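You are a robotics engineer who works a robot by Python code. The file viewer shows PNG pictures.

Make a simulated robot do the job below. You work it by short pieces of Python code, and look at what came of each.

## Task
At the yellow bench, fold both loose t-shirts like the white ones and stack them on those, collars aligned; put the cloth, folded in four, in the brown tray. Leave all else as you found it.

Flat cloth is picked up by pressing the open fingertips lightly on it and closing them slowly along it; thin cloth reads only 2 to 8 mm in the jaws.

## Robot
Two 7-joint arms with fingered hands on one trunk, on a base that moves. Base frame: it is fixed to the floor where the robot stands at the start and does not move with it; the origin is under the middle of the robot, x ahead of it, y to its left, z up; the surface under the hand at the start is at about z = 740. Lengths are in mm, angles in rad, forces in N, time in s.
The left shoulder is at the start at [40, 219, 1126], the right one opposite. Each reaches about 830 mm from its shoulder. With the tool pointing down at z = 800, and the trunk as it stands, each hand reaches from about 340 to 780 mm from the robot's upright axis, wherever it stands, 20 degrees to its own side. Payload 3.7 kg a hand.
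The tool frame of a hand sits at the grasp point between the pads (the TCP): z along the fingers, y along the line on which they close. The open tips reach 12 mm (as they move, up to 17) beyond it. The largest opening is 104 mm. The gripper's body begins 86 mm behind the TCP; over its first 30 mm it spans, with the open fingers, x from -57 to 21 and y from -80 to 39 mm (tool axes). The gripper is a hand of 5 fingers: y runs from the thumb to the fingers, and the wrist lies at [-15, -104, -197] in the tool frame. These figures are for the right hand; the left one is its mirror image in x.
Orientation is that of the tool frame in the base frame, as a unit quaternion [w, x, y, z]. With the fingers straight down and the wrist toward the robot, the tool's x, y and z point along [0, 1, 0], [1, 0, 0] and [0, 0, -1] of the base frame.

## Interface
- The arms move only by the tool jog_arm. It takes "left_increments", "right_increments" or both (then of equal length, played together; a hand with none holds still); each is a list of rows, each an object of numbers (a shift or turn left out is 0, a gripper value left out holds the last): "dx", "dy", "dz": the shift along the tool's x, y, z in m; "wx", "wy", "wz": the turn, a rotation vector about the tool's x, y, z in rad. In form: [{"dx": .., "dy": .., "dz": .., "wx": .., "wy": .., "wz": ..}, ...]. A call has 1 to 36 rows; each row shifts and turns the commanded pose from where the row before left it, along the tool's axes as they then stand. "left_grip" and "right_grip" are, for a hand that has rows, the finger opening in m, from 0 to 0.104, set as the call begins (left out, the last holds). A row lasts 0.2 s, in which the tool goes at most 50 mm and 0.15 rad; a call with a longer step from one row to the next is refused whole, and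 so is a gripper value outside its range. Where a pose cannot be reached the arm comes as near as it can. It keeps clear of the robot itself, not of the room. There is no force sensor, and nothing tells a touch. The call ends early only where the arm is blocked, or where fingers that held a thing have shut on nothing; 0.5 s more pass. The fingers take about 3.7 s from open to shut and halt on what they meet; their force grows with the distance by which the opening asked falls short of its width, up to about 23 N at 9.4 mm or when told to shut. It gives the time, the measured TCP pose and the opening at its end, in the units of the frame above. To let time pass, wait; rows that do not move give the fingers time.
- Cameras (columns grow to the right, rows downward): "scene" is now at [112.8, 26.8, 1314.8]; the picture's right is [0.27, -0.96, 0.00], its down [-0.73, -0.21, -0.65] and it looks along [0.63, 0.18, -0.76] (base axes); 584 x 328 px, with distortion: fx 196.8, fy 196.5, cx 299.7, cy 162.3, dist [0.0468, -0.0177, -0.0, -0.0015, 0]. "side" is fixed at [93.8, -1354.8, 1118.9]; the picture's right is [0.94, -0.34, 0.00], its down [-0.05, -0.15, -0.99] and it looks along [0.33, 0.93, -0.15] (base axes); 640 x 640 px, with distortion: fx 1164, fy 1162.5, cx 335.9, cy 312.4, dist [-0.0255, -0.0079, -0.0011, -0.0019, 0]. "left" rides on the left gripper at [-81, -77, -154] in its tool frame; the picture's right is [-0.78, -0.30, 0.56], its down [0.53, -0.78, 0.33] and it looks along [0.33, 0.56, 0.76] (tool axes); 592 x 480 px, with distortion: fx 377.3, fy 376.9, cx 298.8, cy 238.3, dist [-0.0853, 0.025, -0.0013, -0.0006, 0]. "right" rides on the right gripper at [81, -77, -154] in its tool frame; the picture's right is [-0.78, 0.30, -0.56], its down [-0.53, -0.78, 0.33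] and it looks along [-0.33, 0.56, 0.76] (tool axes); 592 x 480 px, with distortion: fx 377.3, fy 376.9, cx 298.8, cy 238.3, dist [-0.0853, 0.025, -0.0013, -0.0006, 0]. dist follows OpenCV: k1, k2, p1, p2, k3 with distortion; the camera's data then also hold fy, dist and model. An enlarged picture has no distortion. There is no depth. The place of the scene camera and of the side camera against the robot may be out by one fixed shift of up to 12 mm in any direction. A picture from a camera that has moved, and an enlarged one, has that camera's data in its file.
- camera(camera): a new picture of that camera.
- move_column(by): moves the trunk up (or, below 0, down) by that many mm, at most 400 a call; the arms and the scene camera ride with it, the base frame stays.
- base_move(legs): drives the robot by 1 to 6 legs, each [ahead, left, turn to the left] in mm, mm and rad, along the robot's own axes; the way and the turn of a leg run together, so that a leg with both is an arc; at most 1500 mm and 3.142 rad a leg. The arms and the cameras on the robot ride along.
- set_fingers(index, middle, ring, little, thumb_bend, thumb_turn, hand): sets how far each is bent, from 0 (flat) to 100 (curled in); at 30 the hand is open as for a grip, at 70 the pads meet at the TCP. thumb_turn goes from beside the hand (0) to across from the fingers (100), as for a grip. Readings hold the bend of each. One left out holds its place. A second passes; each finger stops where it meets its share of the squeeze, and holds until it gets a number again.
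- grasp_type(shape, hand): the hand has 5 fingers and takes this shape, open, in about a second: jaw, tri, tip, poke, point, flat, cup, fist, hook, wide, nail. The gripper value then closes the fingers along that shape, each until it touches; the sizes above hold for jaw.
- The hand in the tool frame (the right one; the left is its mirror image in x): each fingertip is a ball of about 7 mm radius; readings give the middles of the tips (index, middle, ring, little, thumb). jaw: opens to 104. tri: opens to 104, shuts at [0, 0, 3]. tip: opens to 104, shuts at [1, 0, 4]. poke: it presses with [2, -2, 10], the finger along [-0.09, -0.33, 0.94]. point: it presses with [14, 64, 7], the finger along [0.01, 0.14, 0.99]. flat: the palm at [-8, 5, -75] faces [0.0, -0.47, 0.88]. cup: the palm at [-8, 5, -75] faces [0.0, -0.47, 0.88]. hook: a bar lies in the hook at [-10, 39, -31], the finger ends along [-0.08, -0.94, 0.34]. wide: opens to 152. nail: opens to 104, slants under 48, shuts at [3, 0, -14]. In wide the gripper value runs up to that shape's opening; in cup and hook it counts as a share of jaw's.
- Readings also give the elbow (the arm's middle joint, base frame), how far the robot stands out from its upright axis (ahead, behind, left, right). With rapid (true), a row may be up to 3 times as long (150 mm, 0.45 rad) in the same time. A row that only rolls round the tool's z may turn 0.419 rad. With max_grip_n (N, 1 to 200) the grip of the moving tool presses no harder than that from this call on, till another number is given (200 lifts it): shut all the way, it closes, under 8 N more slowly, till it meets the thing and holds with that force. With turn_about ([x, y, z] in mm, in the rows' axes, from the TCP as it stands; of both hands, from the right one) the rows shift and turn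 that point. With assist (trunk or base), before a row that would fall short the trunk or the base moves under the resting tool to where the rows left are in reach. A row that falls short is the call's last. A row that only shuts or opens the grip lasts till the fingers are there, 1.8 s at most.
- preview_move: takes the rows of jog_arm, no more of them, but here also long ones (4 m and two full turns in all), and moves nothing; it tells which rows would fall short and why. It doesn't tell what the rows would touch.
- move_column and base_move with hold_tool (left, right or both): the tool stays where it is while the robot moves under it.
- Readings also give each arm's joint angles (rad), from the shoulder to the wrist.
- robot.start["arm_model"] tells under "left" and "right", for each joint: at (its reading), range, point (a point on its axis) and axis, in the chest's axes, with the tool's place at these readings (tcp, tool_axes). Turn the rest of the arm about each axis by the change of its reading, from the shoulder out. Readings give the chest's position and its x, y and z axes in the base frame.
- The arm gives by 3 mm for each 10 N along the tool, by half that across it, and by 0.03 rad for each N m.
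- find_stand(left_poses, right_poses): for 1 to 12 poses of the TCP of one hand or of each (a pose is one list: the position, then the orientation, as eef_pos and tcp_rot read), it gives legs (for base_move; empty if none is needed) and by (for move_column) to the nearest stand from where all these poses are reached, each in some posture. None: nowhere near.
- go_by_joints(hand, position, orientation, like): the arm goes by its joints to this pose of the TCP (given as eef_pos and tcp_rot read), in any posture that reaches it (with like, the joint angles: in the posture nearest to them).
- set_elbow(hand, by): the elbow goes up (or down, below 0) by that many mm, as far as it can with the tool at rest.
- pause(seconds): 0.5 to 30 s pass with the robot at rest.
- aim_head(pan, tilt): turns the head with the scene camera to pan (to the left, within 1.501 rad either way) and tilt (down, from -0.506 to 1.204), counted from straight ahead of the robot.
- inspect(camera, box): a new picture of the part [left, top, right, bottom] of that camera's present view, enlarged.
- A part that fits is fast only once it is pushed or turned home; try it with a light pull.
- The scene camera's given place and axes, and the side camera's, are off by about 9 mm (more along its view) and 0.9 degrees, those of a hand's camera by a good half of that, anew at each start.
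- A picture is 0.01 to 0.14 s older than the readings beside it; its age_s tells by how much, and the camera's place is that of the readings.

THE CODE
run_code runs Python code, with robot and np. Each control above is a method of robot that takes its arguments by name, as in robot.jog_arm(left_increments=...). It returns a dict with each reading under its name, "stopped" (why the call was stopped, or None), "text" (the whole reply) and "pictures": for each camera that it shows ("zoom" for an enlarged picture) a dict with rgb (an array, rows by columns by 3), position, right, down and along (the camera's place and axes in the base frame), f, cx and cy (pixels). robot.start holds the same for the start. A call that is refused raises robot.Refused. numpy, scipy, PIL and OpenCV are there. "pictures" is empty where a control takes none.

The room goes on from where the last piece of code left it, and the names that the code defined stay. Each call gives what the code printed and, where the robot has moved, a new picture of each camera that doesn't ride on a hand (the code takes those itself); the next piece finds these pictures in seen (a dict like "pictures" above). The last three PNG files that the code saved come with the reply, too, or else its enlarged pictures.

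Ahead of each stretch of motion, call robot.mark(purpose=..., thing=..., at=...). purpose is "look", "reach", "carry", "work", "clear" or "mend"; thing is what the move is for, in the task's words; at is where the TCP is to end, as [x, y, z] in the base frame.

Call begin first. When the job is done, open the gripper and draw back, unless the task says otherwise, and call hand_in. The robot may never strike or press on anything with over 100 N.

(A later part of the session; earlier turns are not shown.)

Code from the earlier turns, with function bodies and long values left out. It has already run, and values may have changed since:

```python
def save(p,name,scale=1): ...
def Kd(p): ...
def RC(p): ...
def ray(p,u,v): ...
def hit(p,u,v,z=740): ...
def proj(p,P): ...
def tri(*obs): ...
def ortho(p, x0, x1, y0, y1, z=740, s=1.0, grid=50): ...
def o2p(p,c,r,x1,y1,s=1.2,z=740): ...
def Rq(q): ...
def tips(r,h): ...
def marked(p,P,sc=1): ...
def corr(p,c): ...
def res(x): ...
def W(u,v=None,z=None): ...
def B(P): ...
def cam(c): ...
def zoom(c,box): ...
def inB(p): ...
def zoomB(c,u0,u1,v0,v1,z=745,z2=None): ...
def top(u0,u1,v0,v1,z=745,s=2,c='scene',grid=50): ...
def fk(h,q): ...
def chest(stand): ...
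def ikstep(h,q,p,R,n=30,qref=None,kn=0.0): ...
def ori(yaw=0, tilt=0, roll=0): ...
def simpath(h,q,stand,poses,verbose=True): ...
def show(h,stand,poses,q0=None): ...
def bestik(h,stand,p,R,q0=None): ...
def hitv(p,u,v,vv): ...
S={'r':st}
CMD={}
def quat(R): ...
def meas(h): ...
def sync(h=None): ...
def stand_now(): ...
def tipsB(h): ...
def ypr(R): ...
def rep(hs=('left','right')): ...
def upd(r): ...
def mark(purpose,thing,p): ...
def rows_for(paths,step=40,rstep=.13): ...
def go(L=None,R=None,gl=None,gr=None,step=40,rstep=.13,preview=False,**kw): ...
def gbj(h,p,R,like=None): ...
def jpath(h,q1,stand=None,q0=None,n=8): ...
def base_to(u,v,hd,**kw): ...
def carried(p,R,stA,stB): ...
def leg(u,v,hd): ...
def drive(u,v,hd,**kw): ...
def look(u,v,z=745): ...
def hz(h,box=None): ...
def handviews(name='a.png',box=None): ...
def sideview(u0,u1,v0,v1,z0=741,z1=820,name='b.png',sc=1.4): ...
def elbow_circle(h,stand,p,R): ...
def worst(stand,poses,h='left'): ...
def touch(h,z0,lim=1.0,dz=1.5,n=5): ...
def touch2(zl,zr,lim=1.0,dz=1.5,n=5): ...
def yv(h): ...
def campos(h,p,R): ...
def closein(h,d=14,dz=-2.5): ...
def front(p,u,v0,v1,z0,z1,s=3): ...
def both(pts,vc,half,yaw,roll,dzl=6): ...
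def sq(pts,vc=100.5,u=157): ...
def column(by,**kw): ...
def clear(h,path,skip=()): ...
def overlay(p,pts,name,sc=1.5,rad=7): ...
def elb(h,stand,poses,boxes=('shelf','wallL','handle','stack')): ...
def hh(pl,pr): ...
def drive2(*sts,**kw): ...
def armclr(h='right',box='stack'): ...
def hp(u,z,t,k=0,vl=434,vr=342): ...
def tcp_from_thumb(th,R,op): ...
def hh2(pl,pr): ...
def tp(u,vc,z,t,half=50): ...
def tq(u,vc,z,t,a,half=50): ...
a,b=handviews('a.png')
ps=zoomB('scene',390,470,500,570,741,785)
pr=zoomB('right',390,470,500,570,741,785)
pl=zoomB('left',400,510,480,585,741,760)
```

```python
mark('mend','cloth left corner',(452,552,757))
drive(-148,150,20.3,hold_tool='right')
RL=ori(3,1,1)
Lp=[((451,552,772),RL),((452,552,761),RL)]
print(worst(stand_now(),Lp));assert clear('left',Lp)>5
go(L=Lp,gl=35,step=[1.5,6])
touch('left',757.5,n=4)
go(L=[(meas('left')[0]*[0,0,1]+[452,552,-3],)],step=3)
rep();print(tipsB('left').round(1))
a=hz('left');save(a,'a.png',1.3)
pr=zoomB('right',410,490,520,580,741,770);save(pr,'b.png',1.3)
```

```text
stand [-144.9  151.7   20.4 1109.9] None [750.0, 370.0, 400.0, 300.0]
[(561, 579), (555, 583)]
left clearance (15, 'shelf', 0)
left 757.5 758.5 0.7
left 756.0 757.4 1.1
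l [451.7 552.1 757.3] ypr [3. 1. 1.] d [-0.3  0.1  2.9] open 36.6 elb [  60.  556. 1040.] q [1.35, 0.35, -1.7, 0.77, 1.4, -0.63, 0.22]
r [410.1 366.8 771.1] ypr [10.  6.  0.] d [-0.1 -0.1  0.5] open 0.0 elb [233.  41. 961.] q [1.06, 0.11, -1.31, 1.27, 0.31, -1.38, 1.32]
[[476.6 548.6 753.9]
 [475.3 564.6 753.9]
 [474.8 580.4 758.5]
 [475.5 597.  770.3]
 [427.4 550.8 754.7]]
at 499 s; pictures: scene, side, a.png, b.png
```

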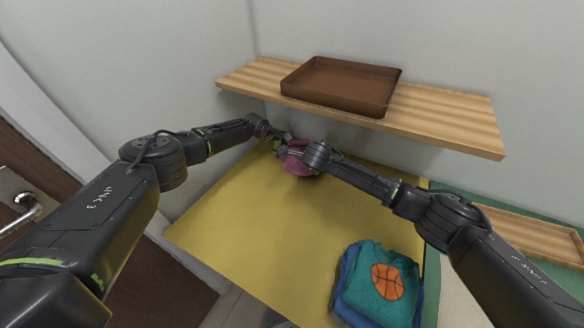

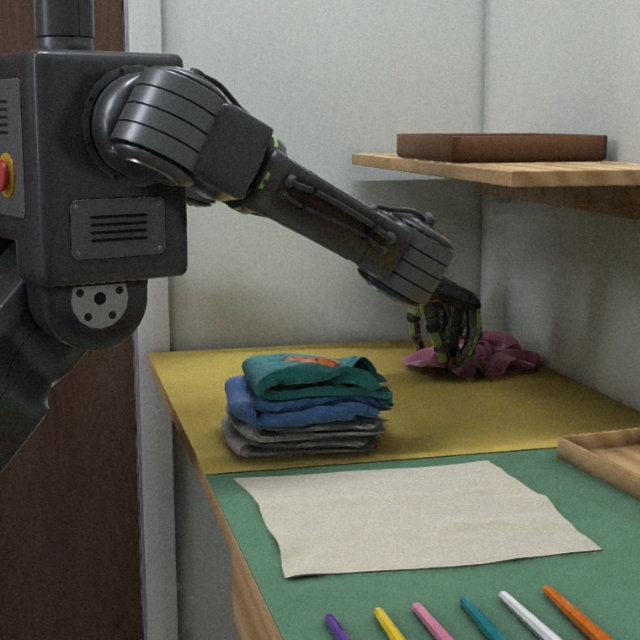

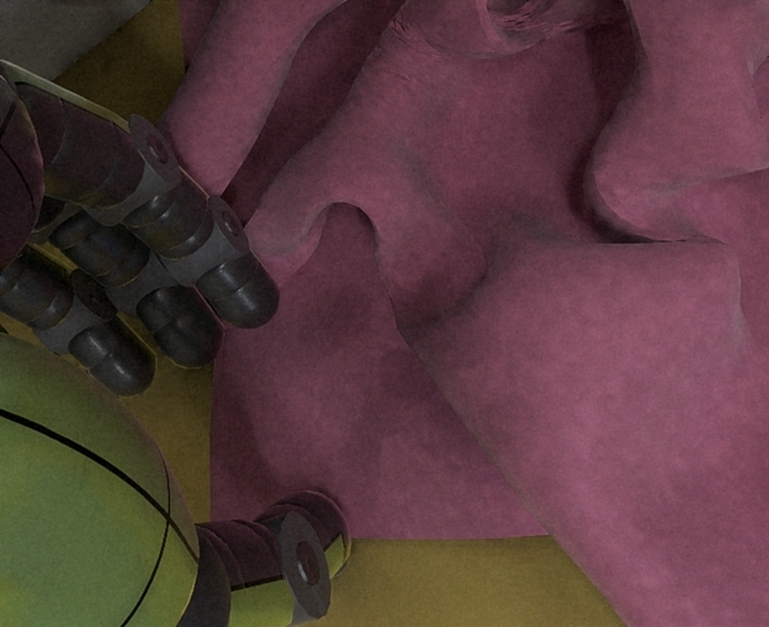

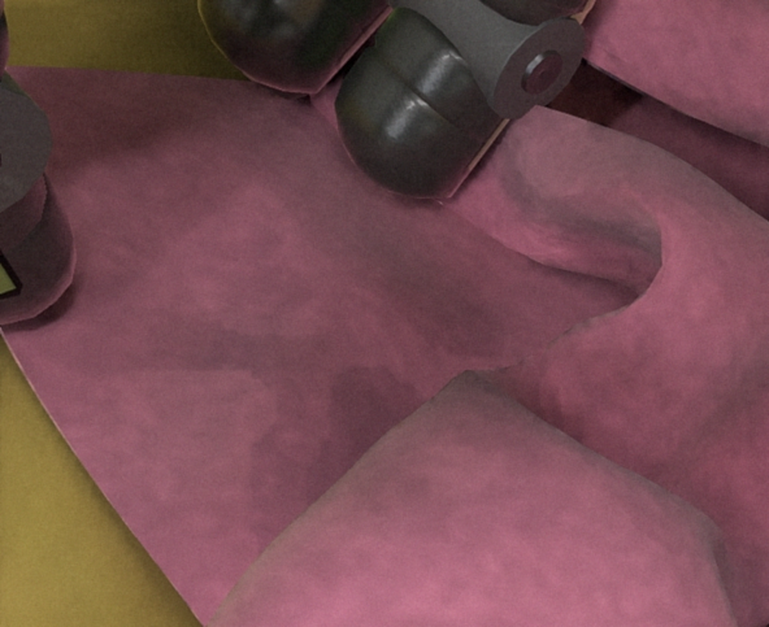

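```python
import time, inspect as _i
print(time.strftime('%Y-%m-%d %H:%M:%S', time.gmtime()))
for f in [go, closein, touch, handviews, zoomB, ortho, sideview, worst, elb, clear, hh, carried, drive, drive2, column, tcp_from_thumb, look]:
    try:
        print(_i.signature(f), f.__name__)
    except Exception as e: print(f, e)
rep()
print(tipsB('left')); print(tipsB('right'))
handviews('now')
```

```text
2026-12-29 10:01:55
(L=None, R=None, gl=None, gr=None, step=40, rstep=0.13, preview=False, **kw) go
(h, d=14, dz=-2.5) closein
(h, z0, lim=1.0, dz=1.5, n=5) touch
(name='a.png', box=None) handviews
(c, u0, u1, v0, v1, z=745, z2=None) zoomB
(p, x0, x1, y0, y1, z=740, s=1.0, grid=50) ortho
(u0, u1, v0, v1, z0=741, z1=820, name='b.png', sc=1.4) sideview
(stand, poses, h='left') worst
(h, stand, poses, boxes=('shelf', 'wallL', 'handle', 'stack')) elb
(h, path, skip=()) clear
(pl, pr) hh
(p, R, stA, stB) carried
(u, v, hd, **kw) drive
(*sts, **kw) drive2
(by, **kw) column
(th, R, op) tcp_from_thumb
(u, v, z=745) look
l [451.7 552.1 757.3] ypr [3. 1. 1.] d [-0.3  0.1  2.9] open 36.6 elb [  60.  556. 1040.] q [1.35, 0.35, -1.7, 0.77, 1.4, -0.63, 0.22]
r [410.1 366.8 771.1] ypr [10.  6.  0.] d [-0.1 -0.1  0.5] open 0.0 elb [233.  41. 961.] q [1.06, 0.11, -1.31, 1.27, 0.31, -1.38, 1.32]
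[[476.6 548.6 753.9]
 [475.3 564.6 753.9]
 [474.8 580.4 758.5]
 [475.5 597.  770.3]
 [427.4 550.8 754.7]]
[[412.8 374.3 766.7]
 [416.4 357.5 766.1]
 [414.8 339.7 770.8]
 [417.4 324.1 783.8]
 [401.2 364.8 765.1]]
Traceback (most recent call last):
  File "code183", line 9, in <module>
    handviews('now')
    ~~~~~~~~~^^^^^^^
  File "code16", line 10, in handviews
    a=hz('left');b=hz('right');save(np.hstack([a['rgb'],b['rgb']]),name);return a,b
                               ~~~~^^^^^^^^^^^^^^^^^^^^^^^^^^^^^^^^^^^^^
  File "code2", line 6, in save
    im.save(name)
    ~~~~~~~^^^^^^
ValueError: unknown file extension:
at 499 s; pictures: 1069_zoom.png, 1070_zoom.png
```

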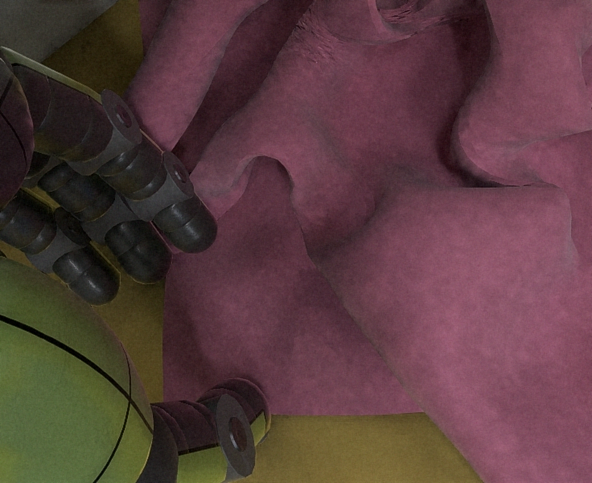

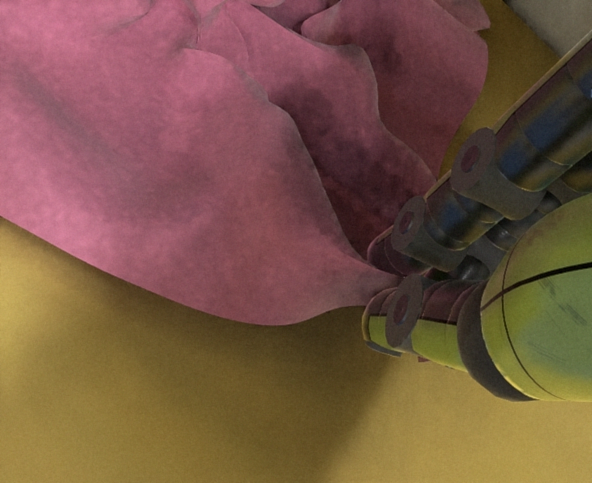

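```python
p=zoomB('right',410,500,520,590,742,775)
save(p,'a.png',1.3)
s=cam('scene'); save(s,'b.png',2)
c=cam('right'); save(c,'c.png',1.3)
```

```text
at 499 s; pictures: a.png, b.png, c.png
```

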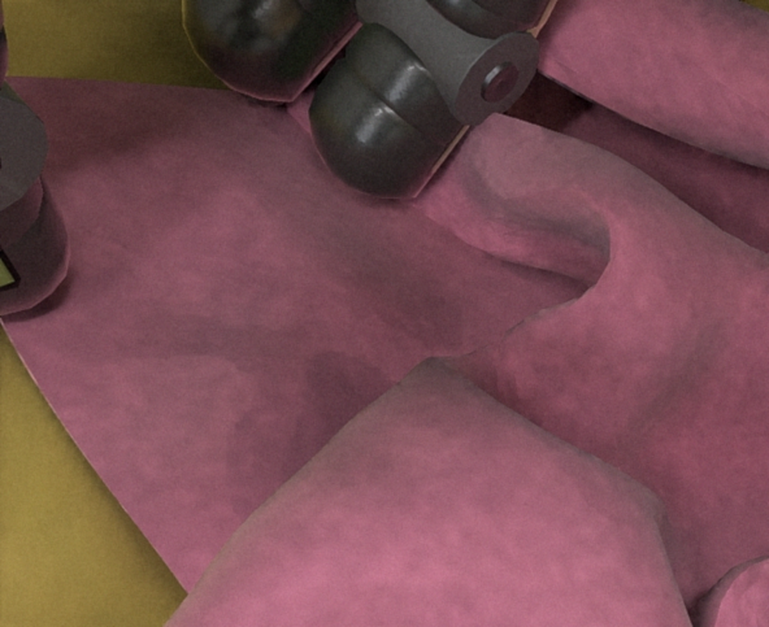

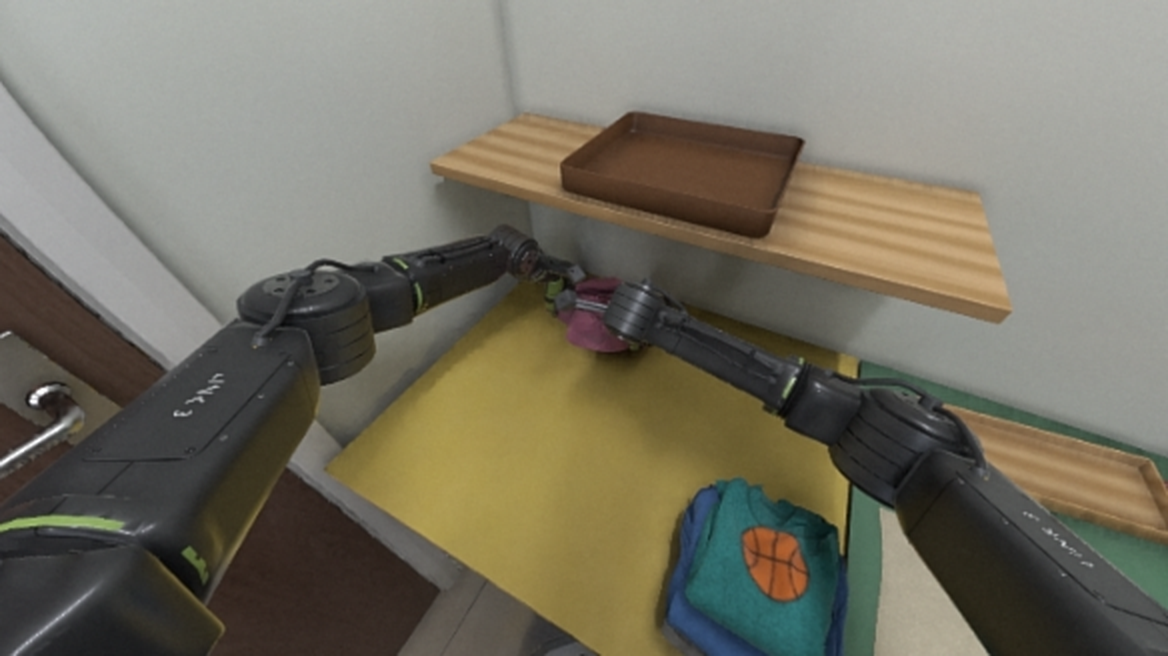

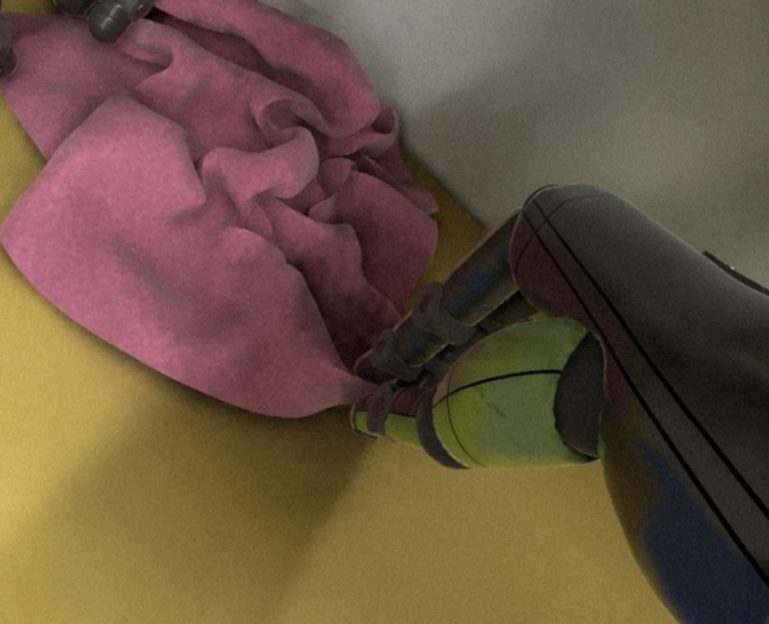

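```python
mark('reach','pink cloth, near-left corner',[452,552,755])
pc=CMD['left'][0].copy()
try:
    go(L=[(pc+[0,0,-0.3],ori(3,2.8,1))],step=5)
    rep(); print(tipsB('left'))
    go(L=[(pc+[2,0,-0.3],ori(3,2.8,1)),(pc+[4,0,-0.5],ori(3,2.8,1))],gl=0,step=0.6,max_grip_n=10)
except Exception as e: print('ERR',e)
rep(); print(tipsB('left'))
p=zoomB('right',410,500,520,590,742,775)
save(p,'a.png',1.3)
a=hz('left'); save(a,'b.png',1.3)
```

```text
l [450.8 551.9 758.1] ypr [3. 3. 1.] d [-1.2 -0.1  4. ] open 35.4 elb [  54.  564. 1040.] q [1.34, 0.38, -1.7, 0.82, 1.35, -0.59, 0.28]
r [409.8 366.9 771.4] ypr [10.  6.  0.] d [-0.4 -0.   0.8] open 0.0 elb [233.  41. 961.] q [1.06, 0.11, -1.31, 1.27, 0.31, -1.38, 1.32]
[[476.7 547.7 756. ]
 [474.5 564.4 755.5]
 [473.9 580.2 760.1]
 [474.2 596.7 772. ]
 [426.6 550.7 754.7]]
l [454.8 551.6 757.6] ypr [3. 3. 1.] d [-1.2 -0.4  3.7] open 0.0 elb [  58.  558. 1038.] q [1.34, 0.36, -1.7, 0.78, 1.38, -0.59, 0.25]
r [409.9 366.7 771.4] ypr [10.  6.  0.] d [-0.3 -0.2  0.8] open 0.0 elb [233.  41. 961.] q [1.06, 0.11, -1.31, 1.27, 0.31, -1.38, 1.32]
[[458.2 544.8 754.1]
 [453.8 562.2 754. ]
 [453.1 579.1 756.8]
 [453.8 593.9 771.2]
 [451.6 552.6 753.8]]
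at 504 s; pictures: scene, side, a.png, b.png
```

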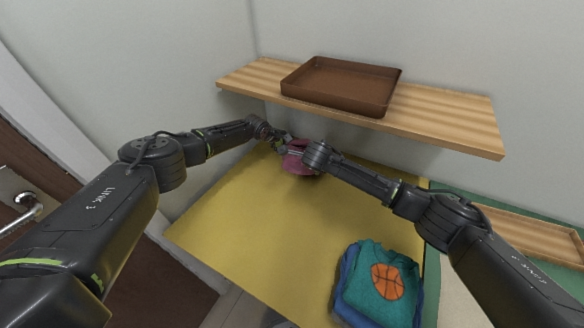

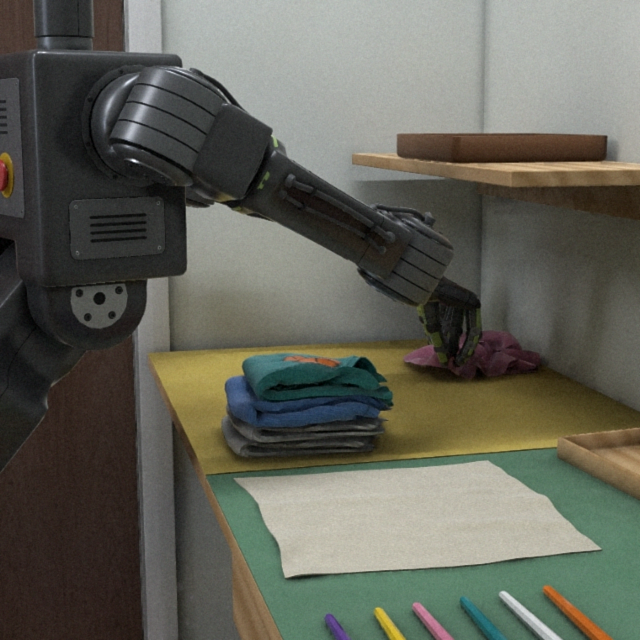

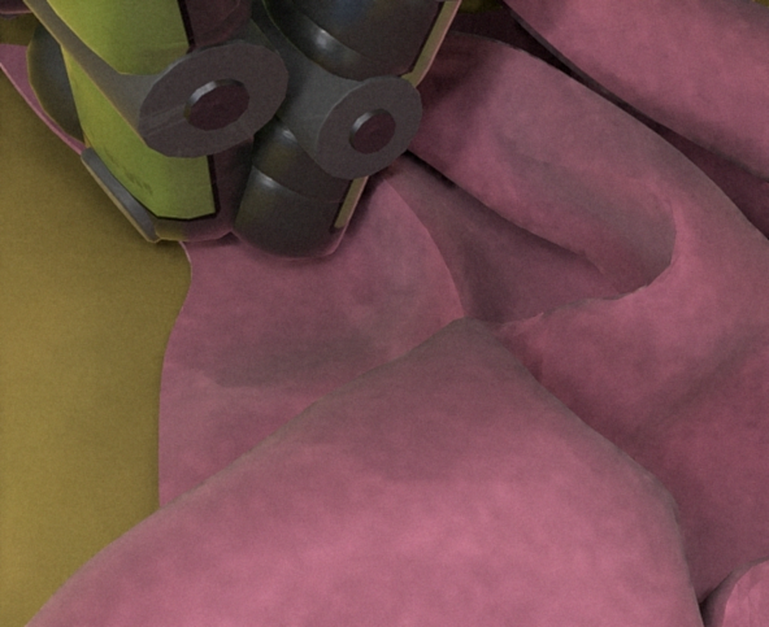

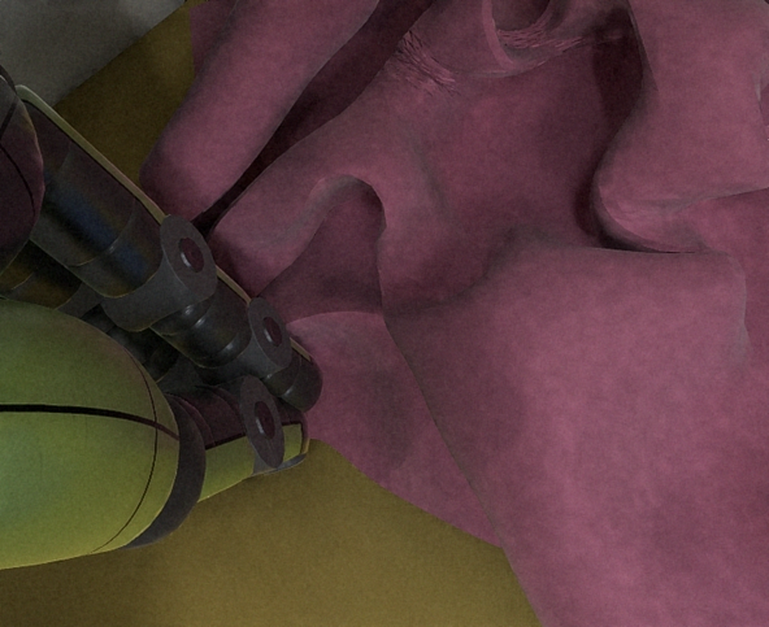

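```python
mark('work','pink cloth, near-left corner',[452,552,773])
try:
    go(L=[(np.array([453,552,773.]),ori(3,2.8,1))],step=8)
except Exception as e: print('ERR',e)
rep(); print(tipsB('left'))
p=zoomB('right',410,500,520,590,742,775)
save(p,'a.png',1.3)
a=hz('left'); save(a,'b.png',1.3)
```

```text
l [451.9 552.4 773.1] ypr [3. 3. 1.] d [-1.1  0.4  0.1] open 0.0 elb [  53.  569. 1048.] q [1.37, 0.4, -1.7, 0.86, 1.34, -0.62, 0.3]
r [410.2 366.9 771.1] ypr [10.  6.  0.] d [0.  0.  0.5] open 0.0 elb [233.  41. 961.] q [1.06, 0.11, -1.31, 1.27, 0.31, -1.38, 1.33]
[[455.2 545.7 769.6]
 [450.8 563.  769.5]
 [450.1 580.  772.3]
 [450.8 594.6 786.8]
 [448.6 553.2 769.9]]
at 505 s; pictures: scene, side, a.png, b.png
```

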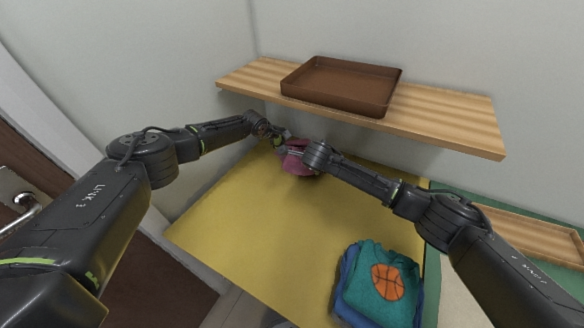

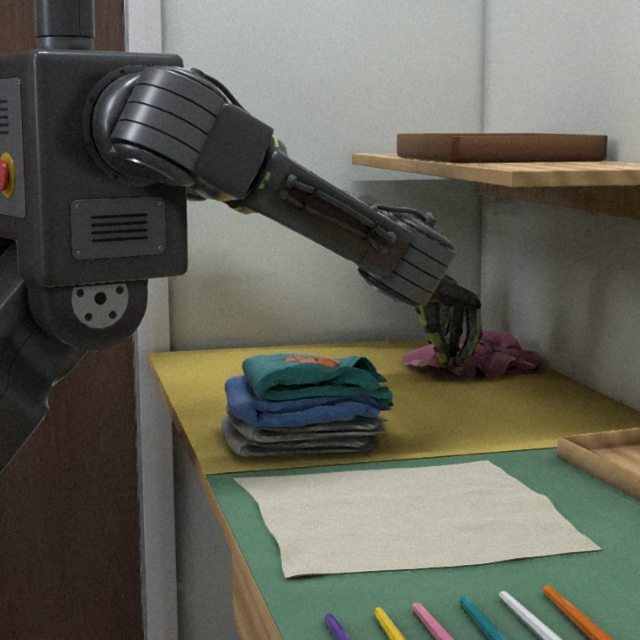

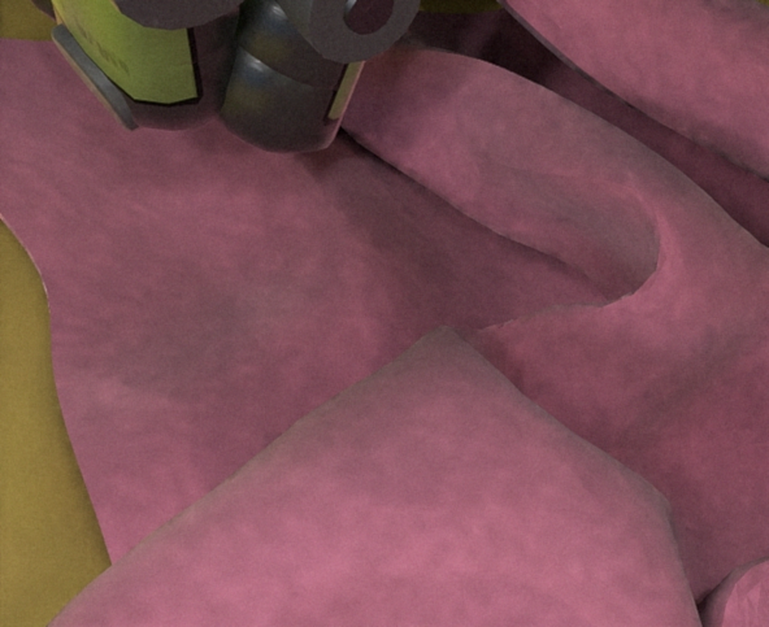

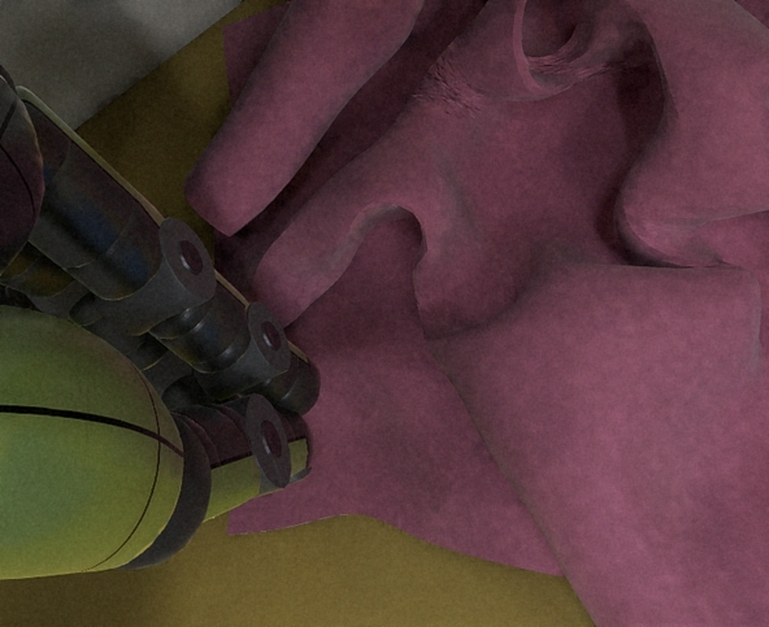

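```python
pl=cam('left'); pr=cam('right')
o=ortho(pl,400,560,470,620,z=743,s=6,grid=10)
print(type(o))
try:
    save(o,'a.png')
except Exception as e: print(e)
import inspect
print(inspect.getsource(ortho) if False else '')
a=zoomB('left',410,520,510,590,742,770); save(a,'b.png',1.5)
b=zoomB('right',400,530,500,600,742,775); save(b,'c.png',1.5)
```

```text
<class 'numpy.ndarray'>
at 508 s; pictures: a.png, b.png, c.png
```

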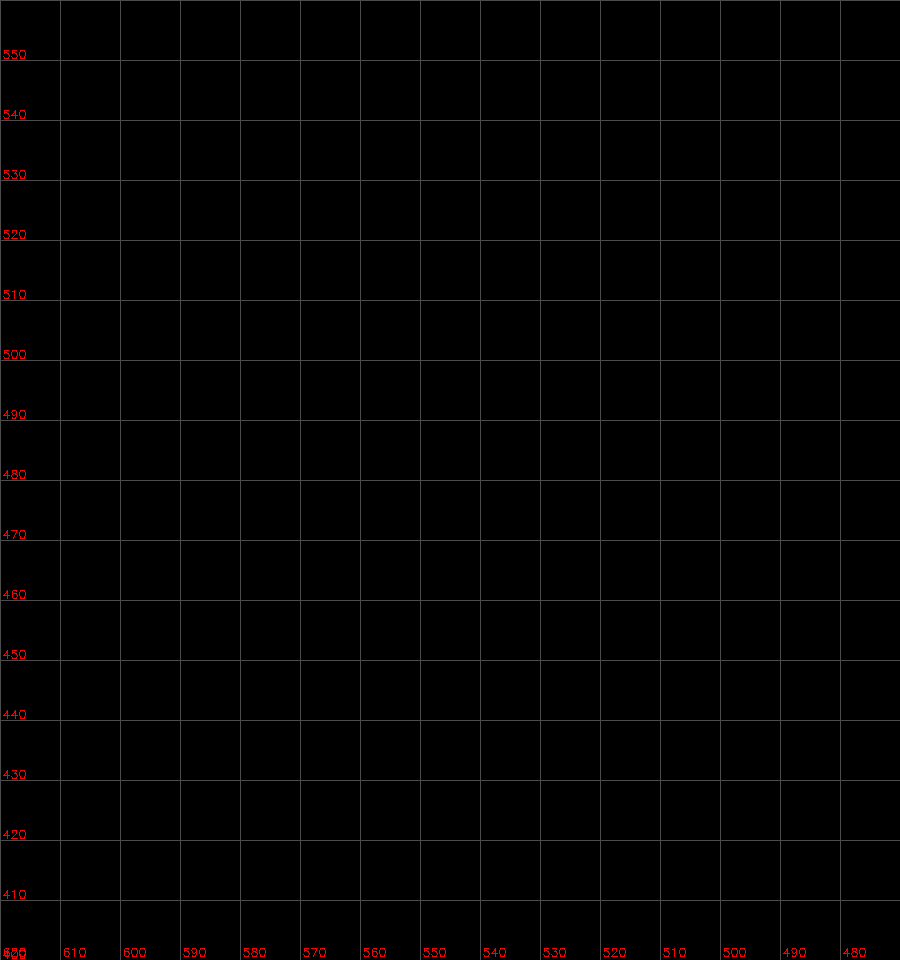

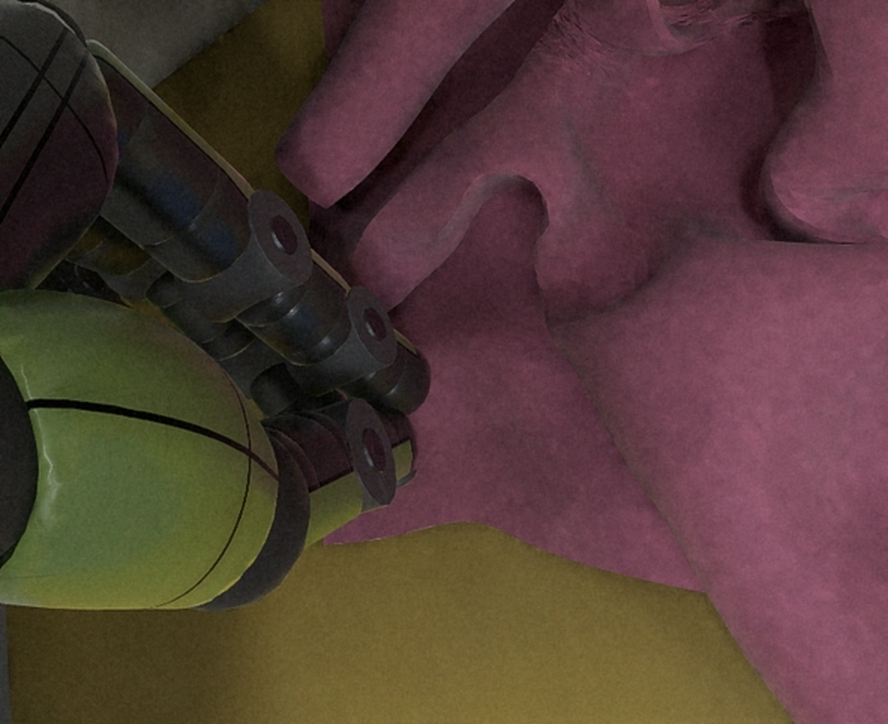

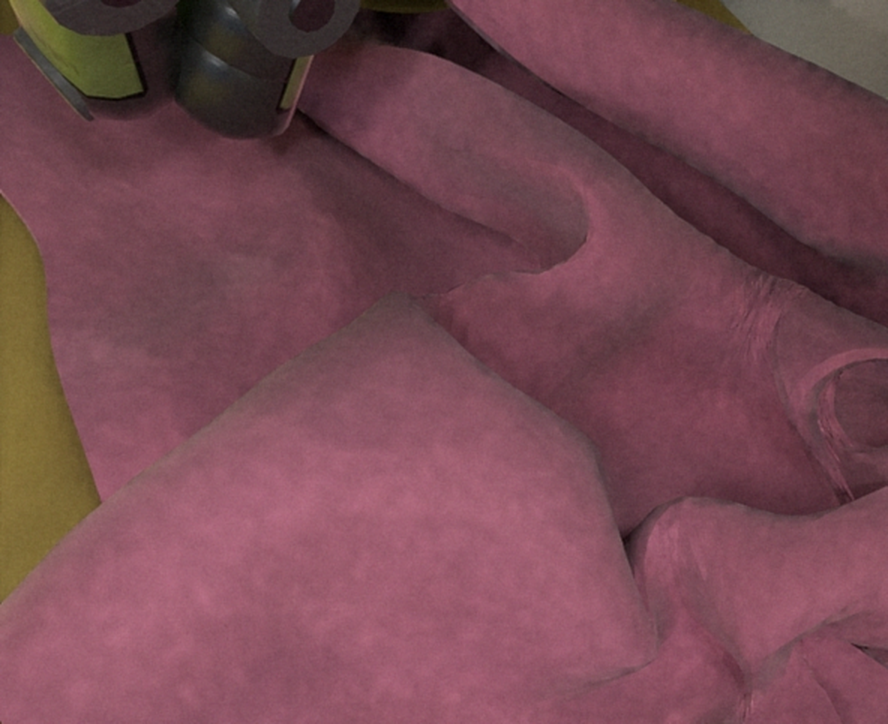

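```python
print(a['position'], pl['position'])
o1=ortho(a,400,540,490,610,z=743,s=6,grid=10)
o2=ortho(b,400,540,490,610,z=743,s=6,grid=10)
save(np.hstack([o1,o2]),'a.png')
print(a['position'],b['position'])
```

```text
[378.2 466.6 919.3] [790.1 254.3 919.3]
[378.2 466.6 919.3] [304.5 428.2 912.8]
at 508 s; pictures: a.png
```

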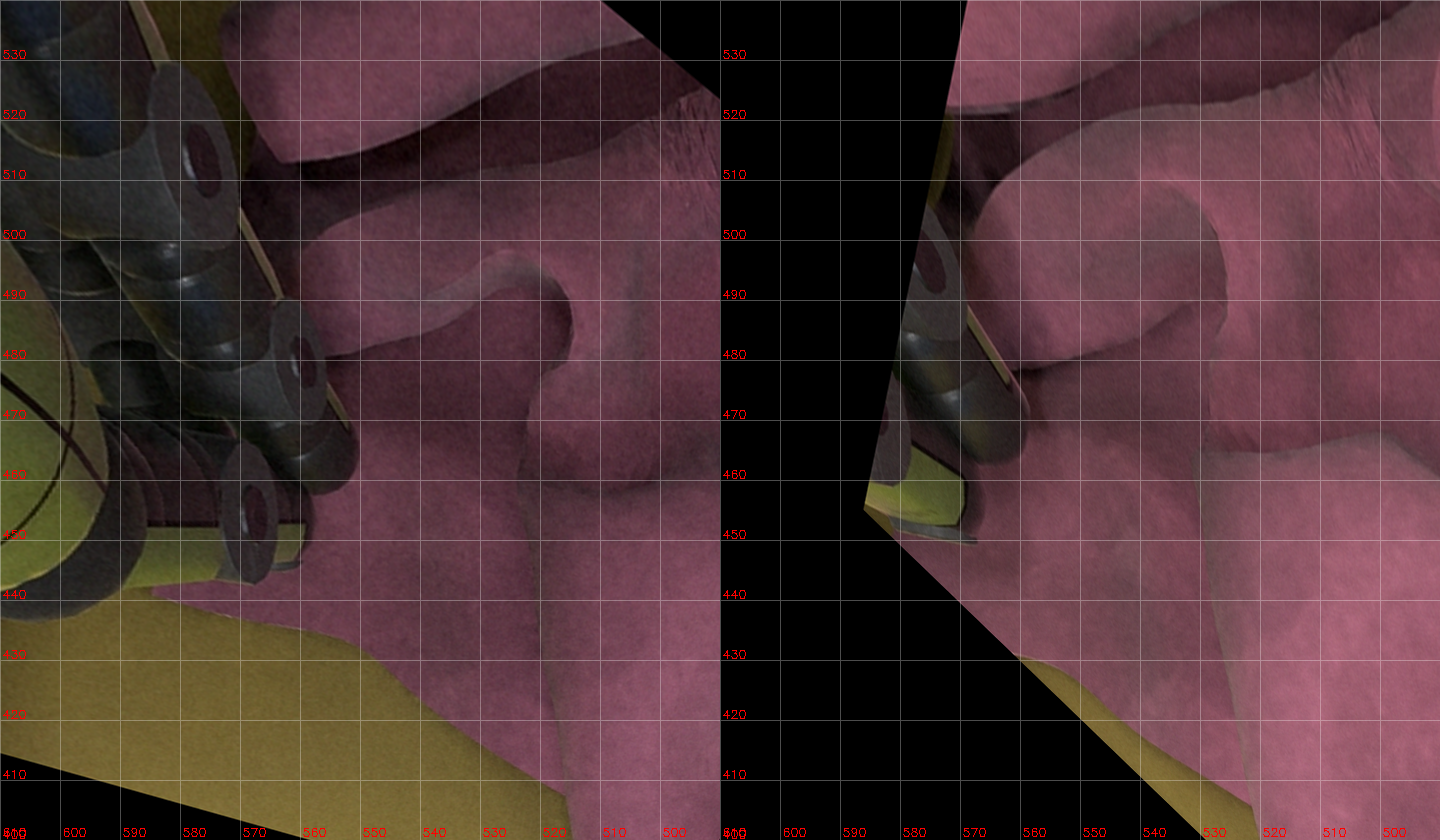

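```python
R1=ori(-3,3,0.5)
p1=tcp_from_thumb(np.array([438,556,753.0]),R1,10)
p2=tcp_from_thumb(np.array([413,557,752.5]),R1,42)
print(p1,p2)
p1[2]=756.0; p2[2]=756.0
print(clear('left',[(p1,R1),(p2,R1)]), worst(stand_now(),[(p1,R1),(p2,R1)]), hh((p2,R1),CMD['right']))
print(go(L=[(p1+[0,0,8],R1),(p1,R1),(p2,R1)],step=8,preview=True))
```

```text
[449.8 555.3 757.1] [440.7 555.5 757.5]
left clearance (21, 'shelf', 0)
21 [(561, 584), (572, 576)] 3
5 rows: every row is in reach
None
at 510 s; pictures: scene, side
```

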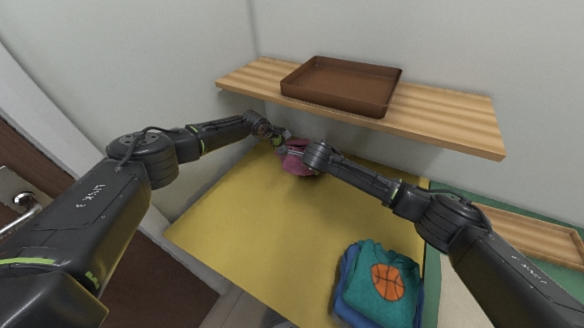

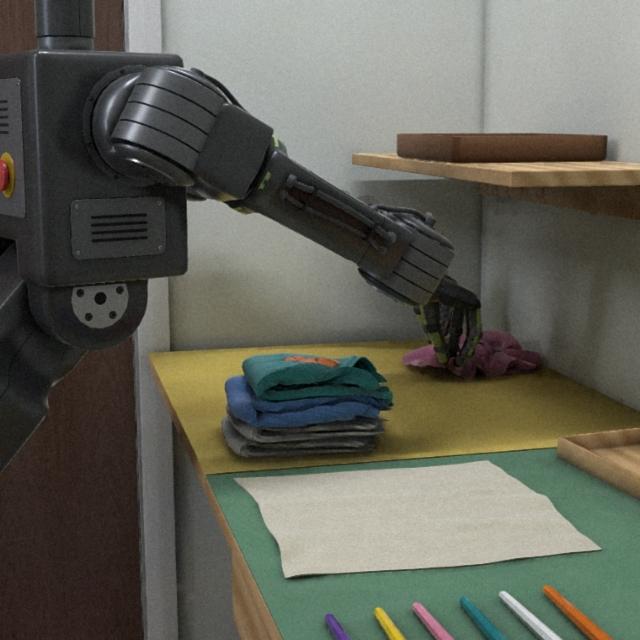

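```python
R1=ori(-3,5,0)
p1=tcp_from_thumb(np.array([438,556,753.0]),R1,10)
p2=tcp_from_thumb(np.array([413,557,752.5]),R1,42)
print(p1,p2,hh((p2,R1),CMD['right']))
p1[2]=756.3; p2[2]=756.8
mark('mend','pink cloth, near-left corner',p2)
go(L=[(p1+[0,0,6],R1),(p1,R1)],gl=0.010 if False else 10,step=5)
rep(); print(tipsB('left'))
go(L=[(p2,R1)],gl=42,step=1.6)
rep(); print(tipsB('left'))
a=zoomB('left',400,520,510,590,742,770); save(a,'b.png',1.5)
b=zoomB('right',390,520,500,600,742,775); save(b,'c.png',1.5)
save(ortho(a,390,530,490,610,z=747,s=6,grid=10),'a.png')
```

```text
[449.6 555.4 757.5] [440.6 555.6 758.4] 1
l [448.4 555.5 758.8] ypr [-3.  5.  0.] d [-1.2  0.1  2.5] open 10.3 elb [  45.  572. 1031.] q [1.3, 0.42, -1.62, 0.82, 1.48, -0.55, 0.02]
r [409.8 366.8 771.3] ypr [10.  6.  0.] d [-0.4 -0.1  0.7] open 0.0 elb [233.  41. 961.] q [1.06, 0.11, -1.31, 1.27, 0.31, -1.38, 1.32]
[[460.5 548.6 755.8]
 [461.  565.3 755.8]
 [462.6 583.3 759.9]
 [463.8 597.8 772.3]
 [435.2 557.4 754.6]]
l [439.8 554.5 760.4] ypr [-3.  5. -0.] d [-0.7 -1.1  3.6] open 43.5 elb [  37.  581. 1033.] q [1.31, 0.46, -1.63, 0.89, 1.44, -0.55, 0.09]
r [409.8 366.7 771.3] ypr [10.  6.  0.] d [-0.4 -0.2  0.7] open 0.0 elb [233.  41. 961.] q [1.06, 0.11, -1.31, 1.27, 0.31, -1.38, 1.32]
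[[467.8 546.6 759.4]
 [468.4 563.8 758.9]
 [469.3 580.7 762.5]
 [470.5 595.2 774.7]
 [407.9 556.  754.6]]
at 513 s; pictures: scene, side, b.png, c.png, a.png
```

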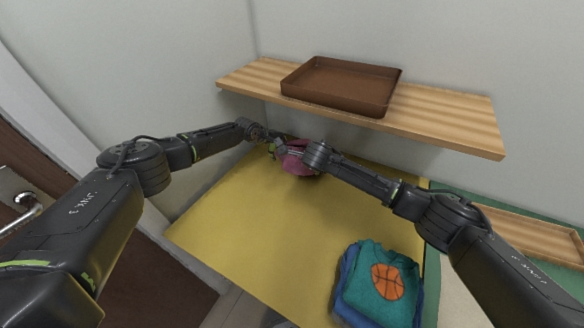

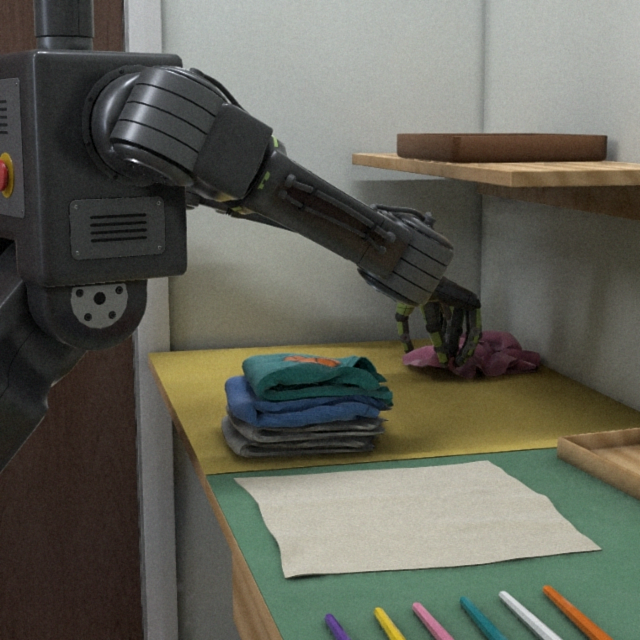

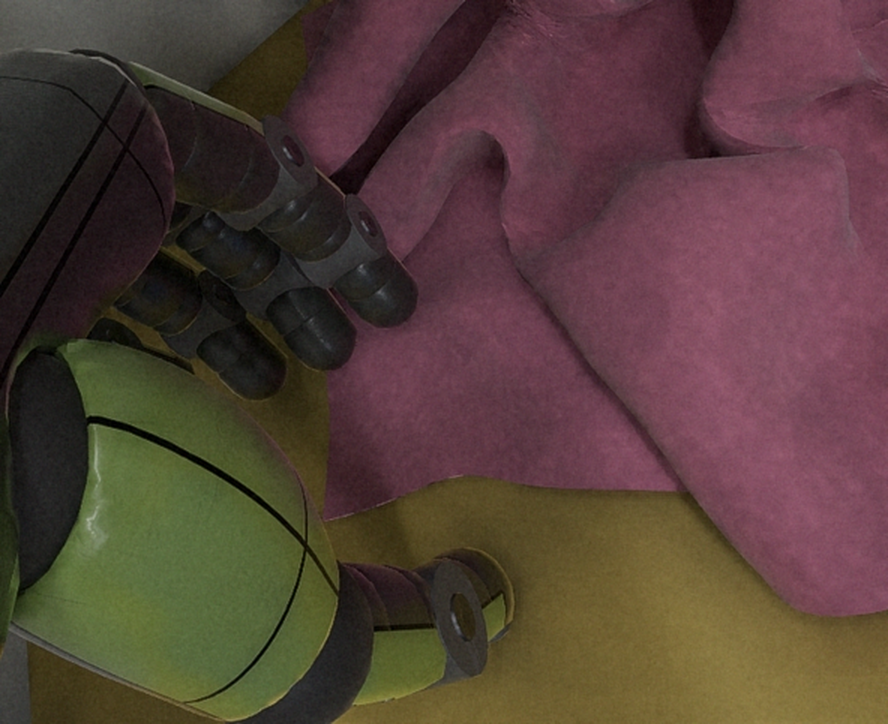

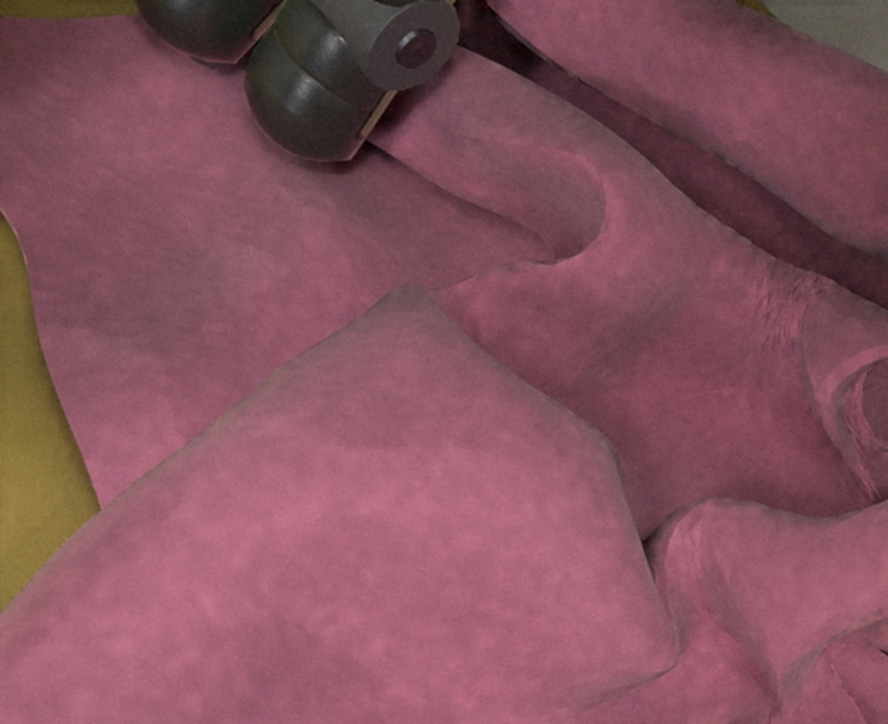

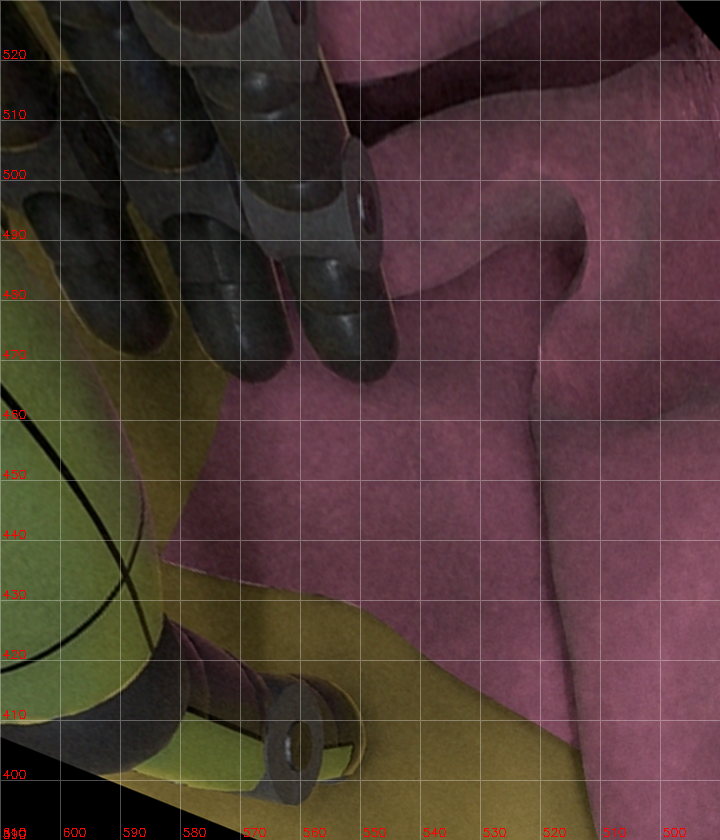

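```python
R2=ori(-3,-0.6,0)
p3=np.array([453.5,548.5,754.2])
print(hh((p3,R2),CMD['right']), clear('left',[(p3+[0,0,9],R2)]))
mark('mend','pink cloth, near-left corner',p3)
go(L=[(np.array([446,552,765.]),ori(-3,2,0)),(p3+[0,0,9],R2),(p3,R2)],gl=33,step=[8,8,4],preview=True)
go(L=[(np.array([446,552,765.]),ori(-3,2,0)),(p3+[0,0,9],R2),(p3,R2)],gl=33,step=[8,8,4])
rep(); print(tipsB('left'))
a=zoomB('left',400,520,510,590,742,770); save(a,'b.png',1.5)
b=zoomB('right',390,520,500,600,742,775); save(b,'c.png',1.5)
save(ortho(a,390,530,490,610,z=747,s=6,grid=10),'a.png')
```

```text
left clearance (21, 'shelf', 0)
16 21
7 rows: every row is in reach
l [453.7 547.9 757.7] ypr [-3. -0. -0.] d [ 0.2 -0.6  3.5] open 30.6 elb [  65.  546. 1031.] q [1.31, 0.31, -1.58, 0.65, 1.54, -0.68, -0.09]
r [410.  366.7 771.2] ypr [10.  6.  0.] d [-0.2 -0.2  0.6] open 0.0 elb [233.  41. 961.] q [1.06, 0.11, -1.31, 1.27, 0.31, -1.38, 1.32]
[[475.8 540.3 753.5]
 [477.  558.2 753.6]
 [479.5 575.  757.5]
 [481.5 588.1 769.3]
 [429.2 549.5 753.5]]
at 515 s; pictures: scene, side, b.png, c.png, a.png
```

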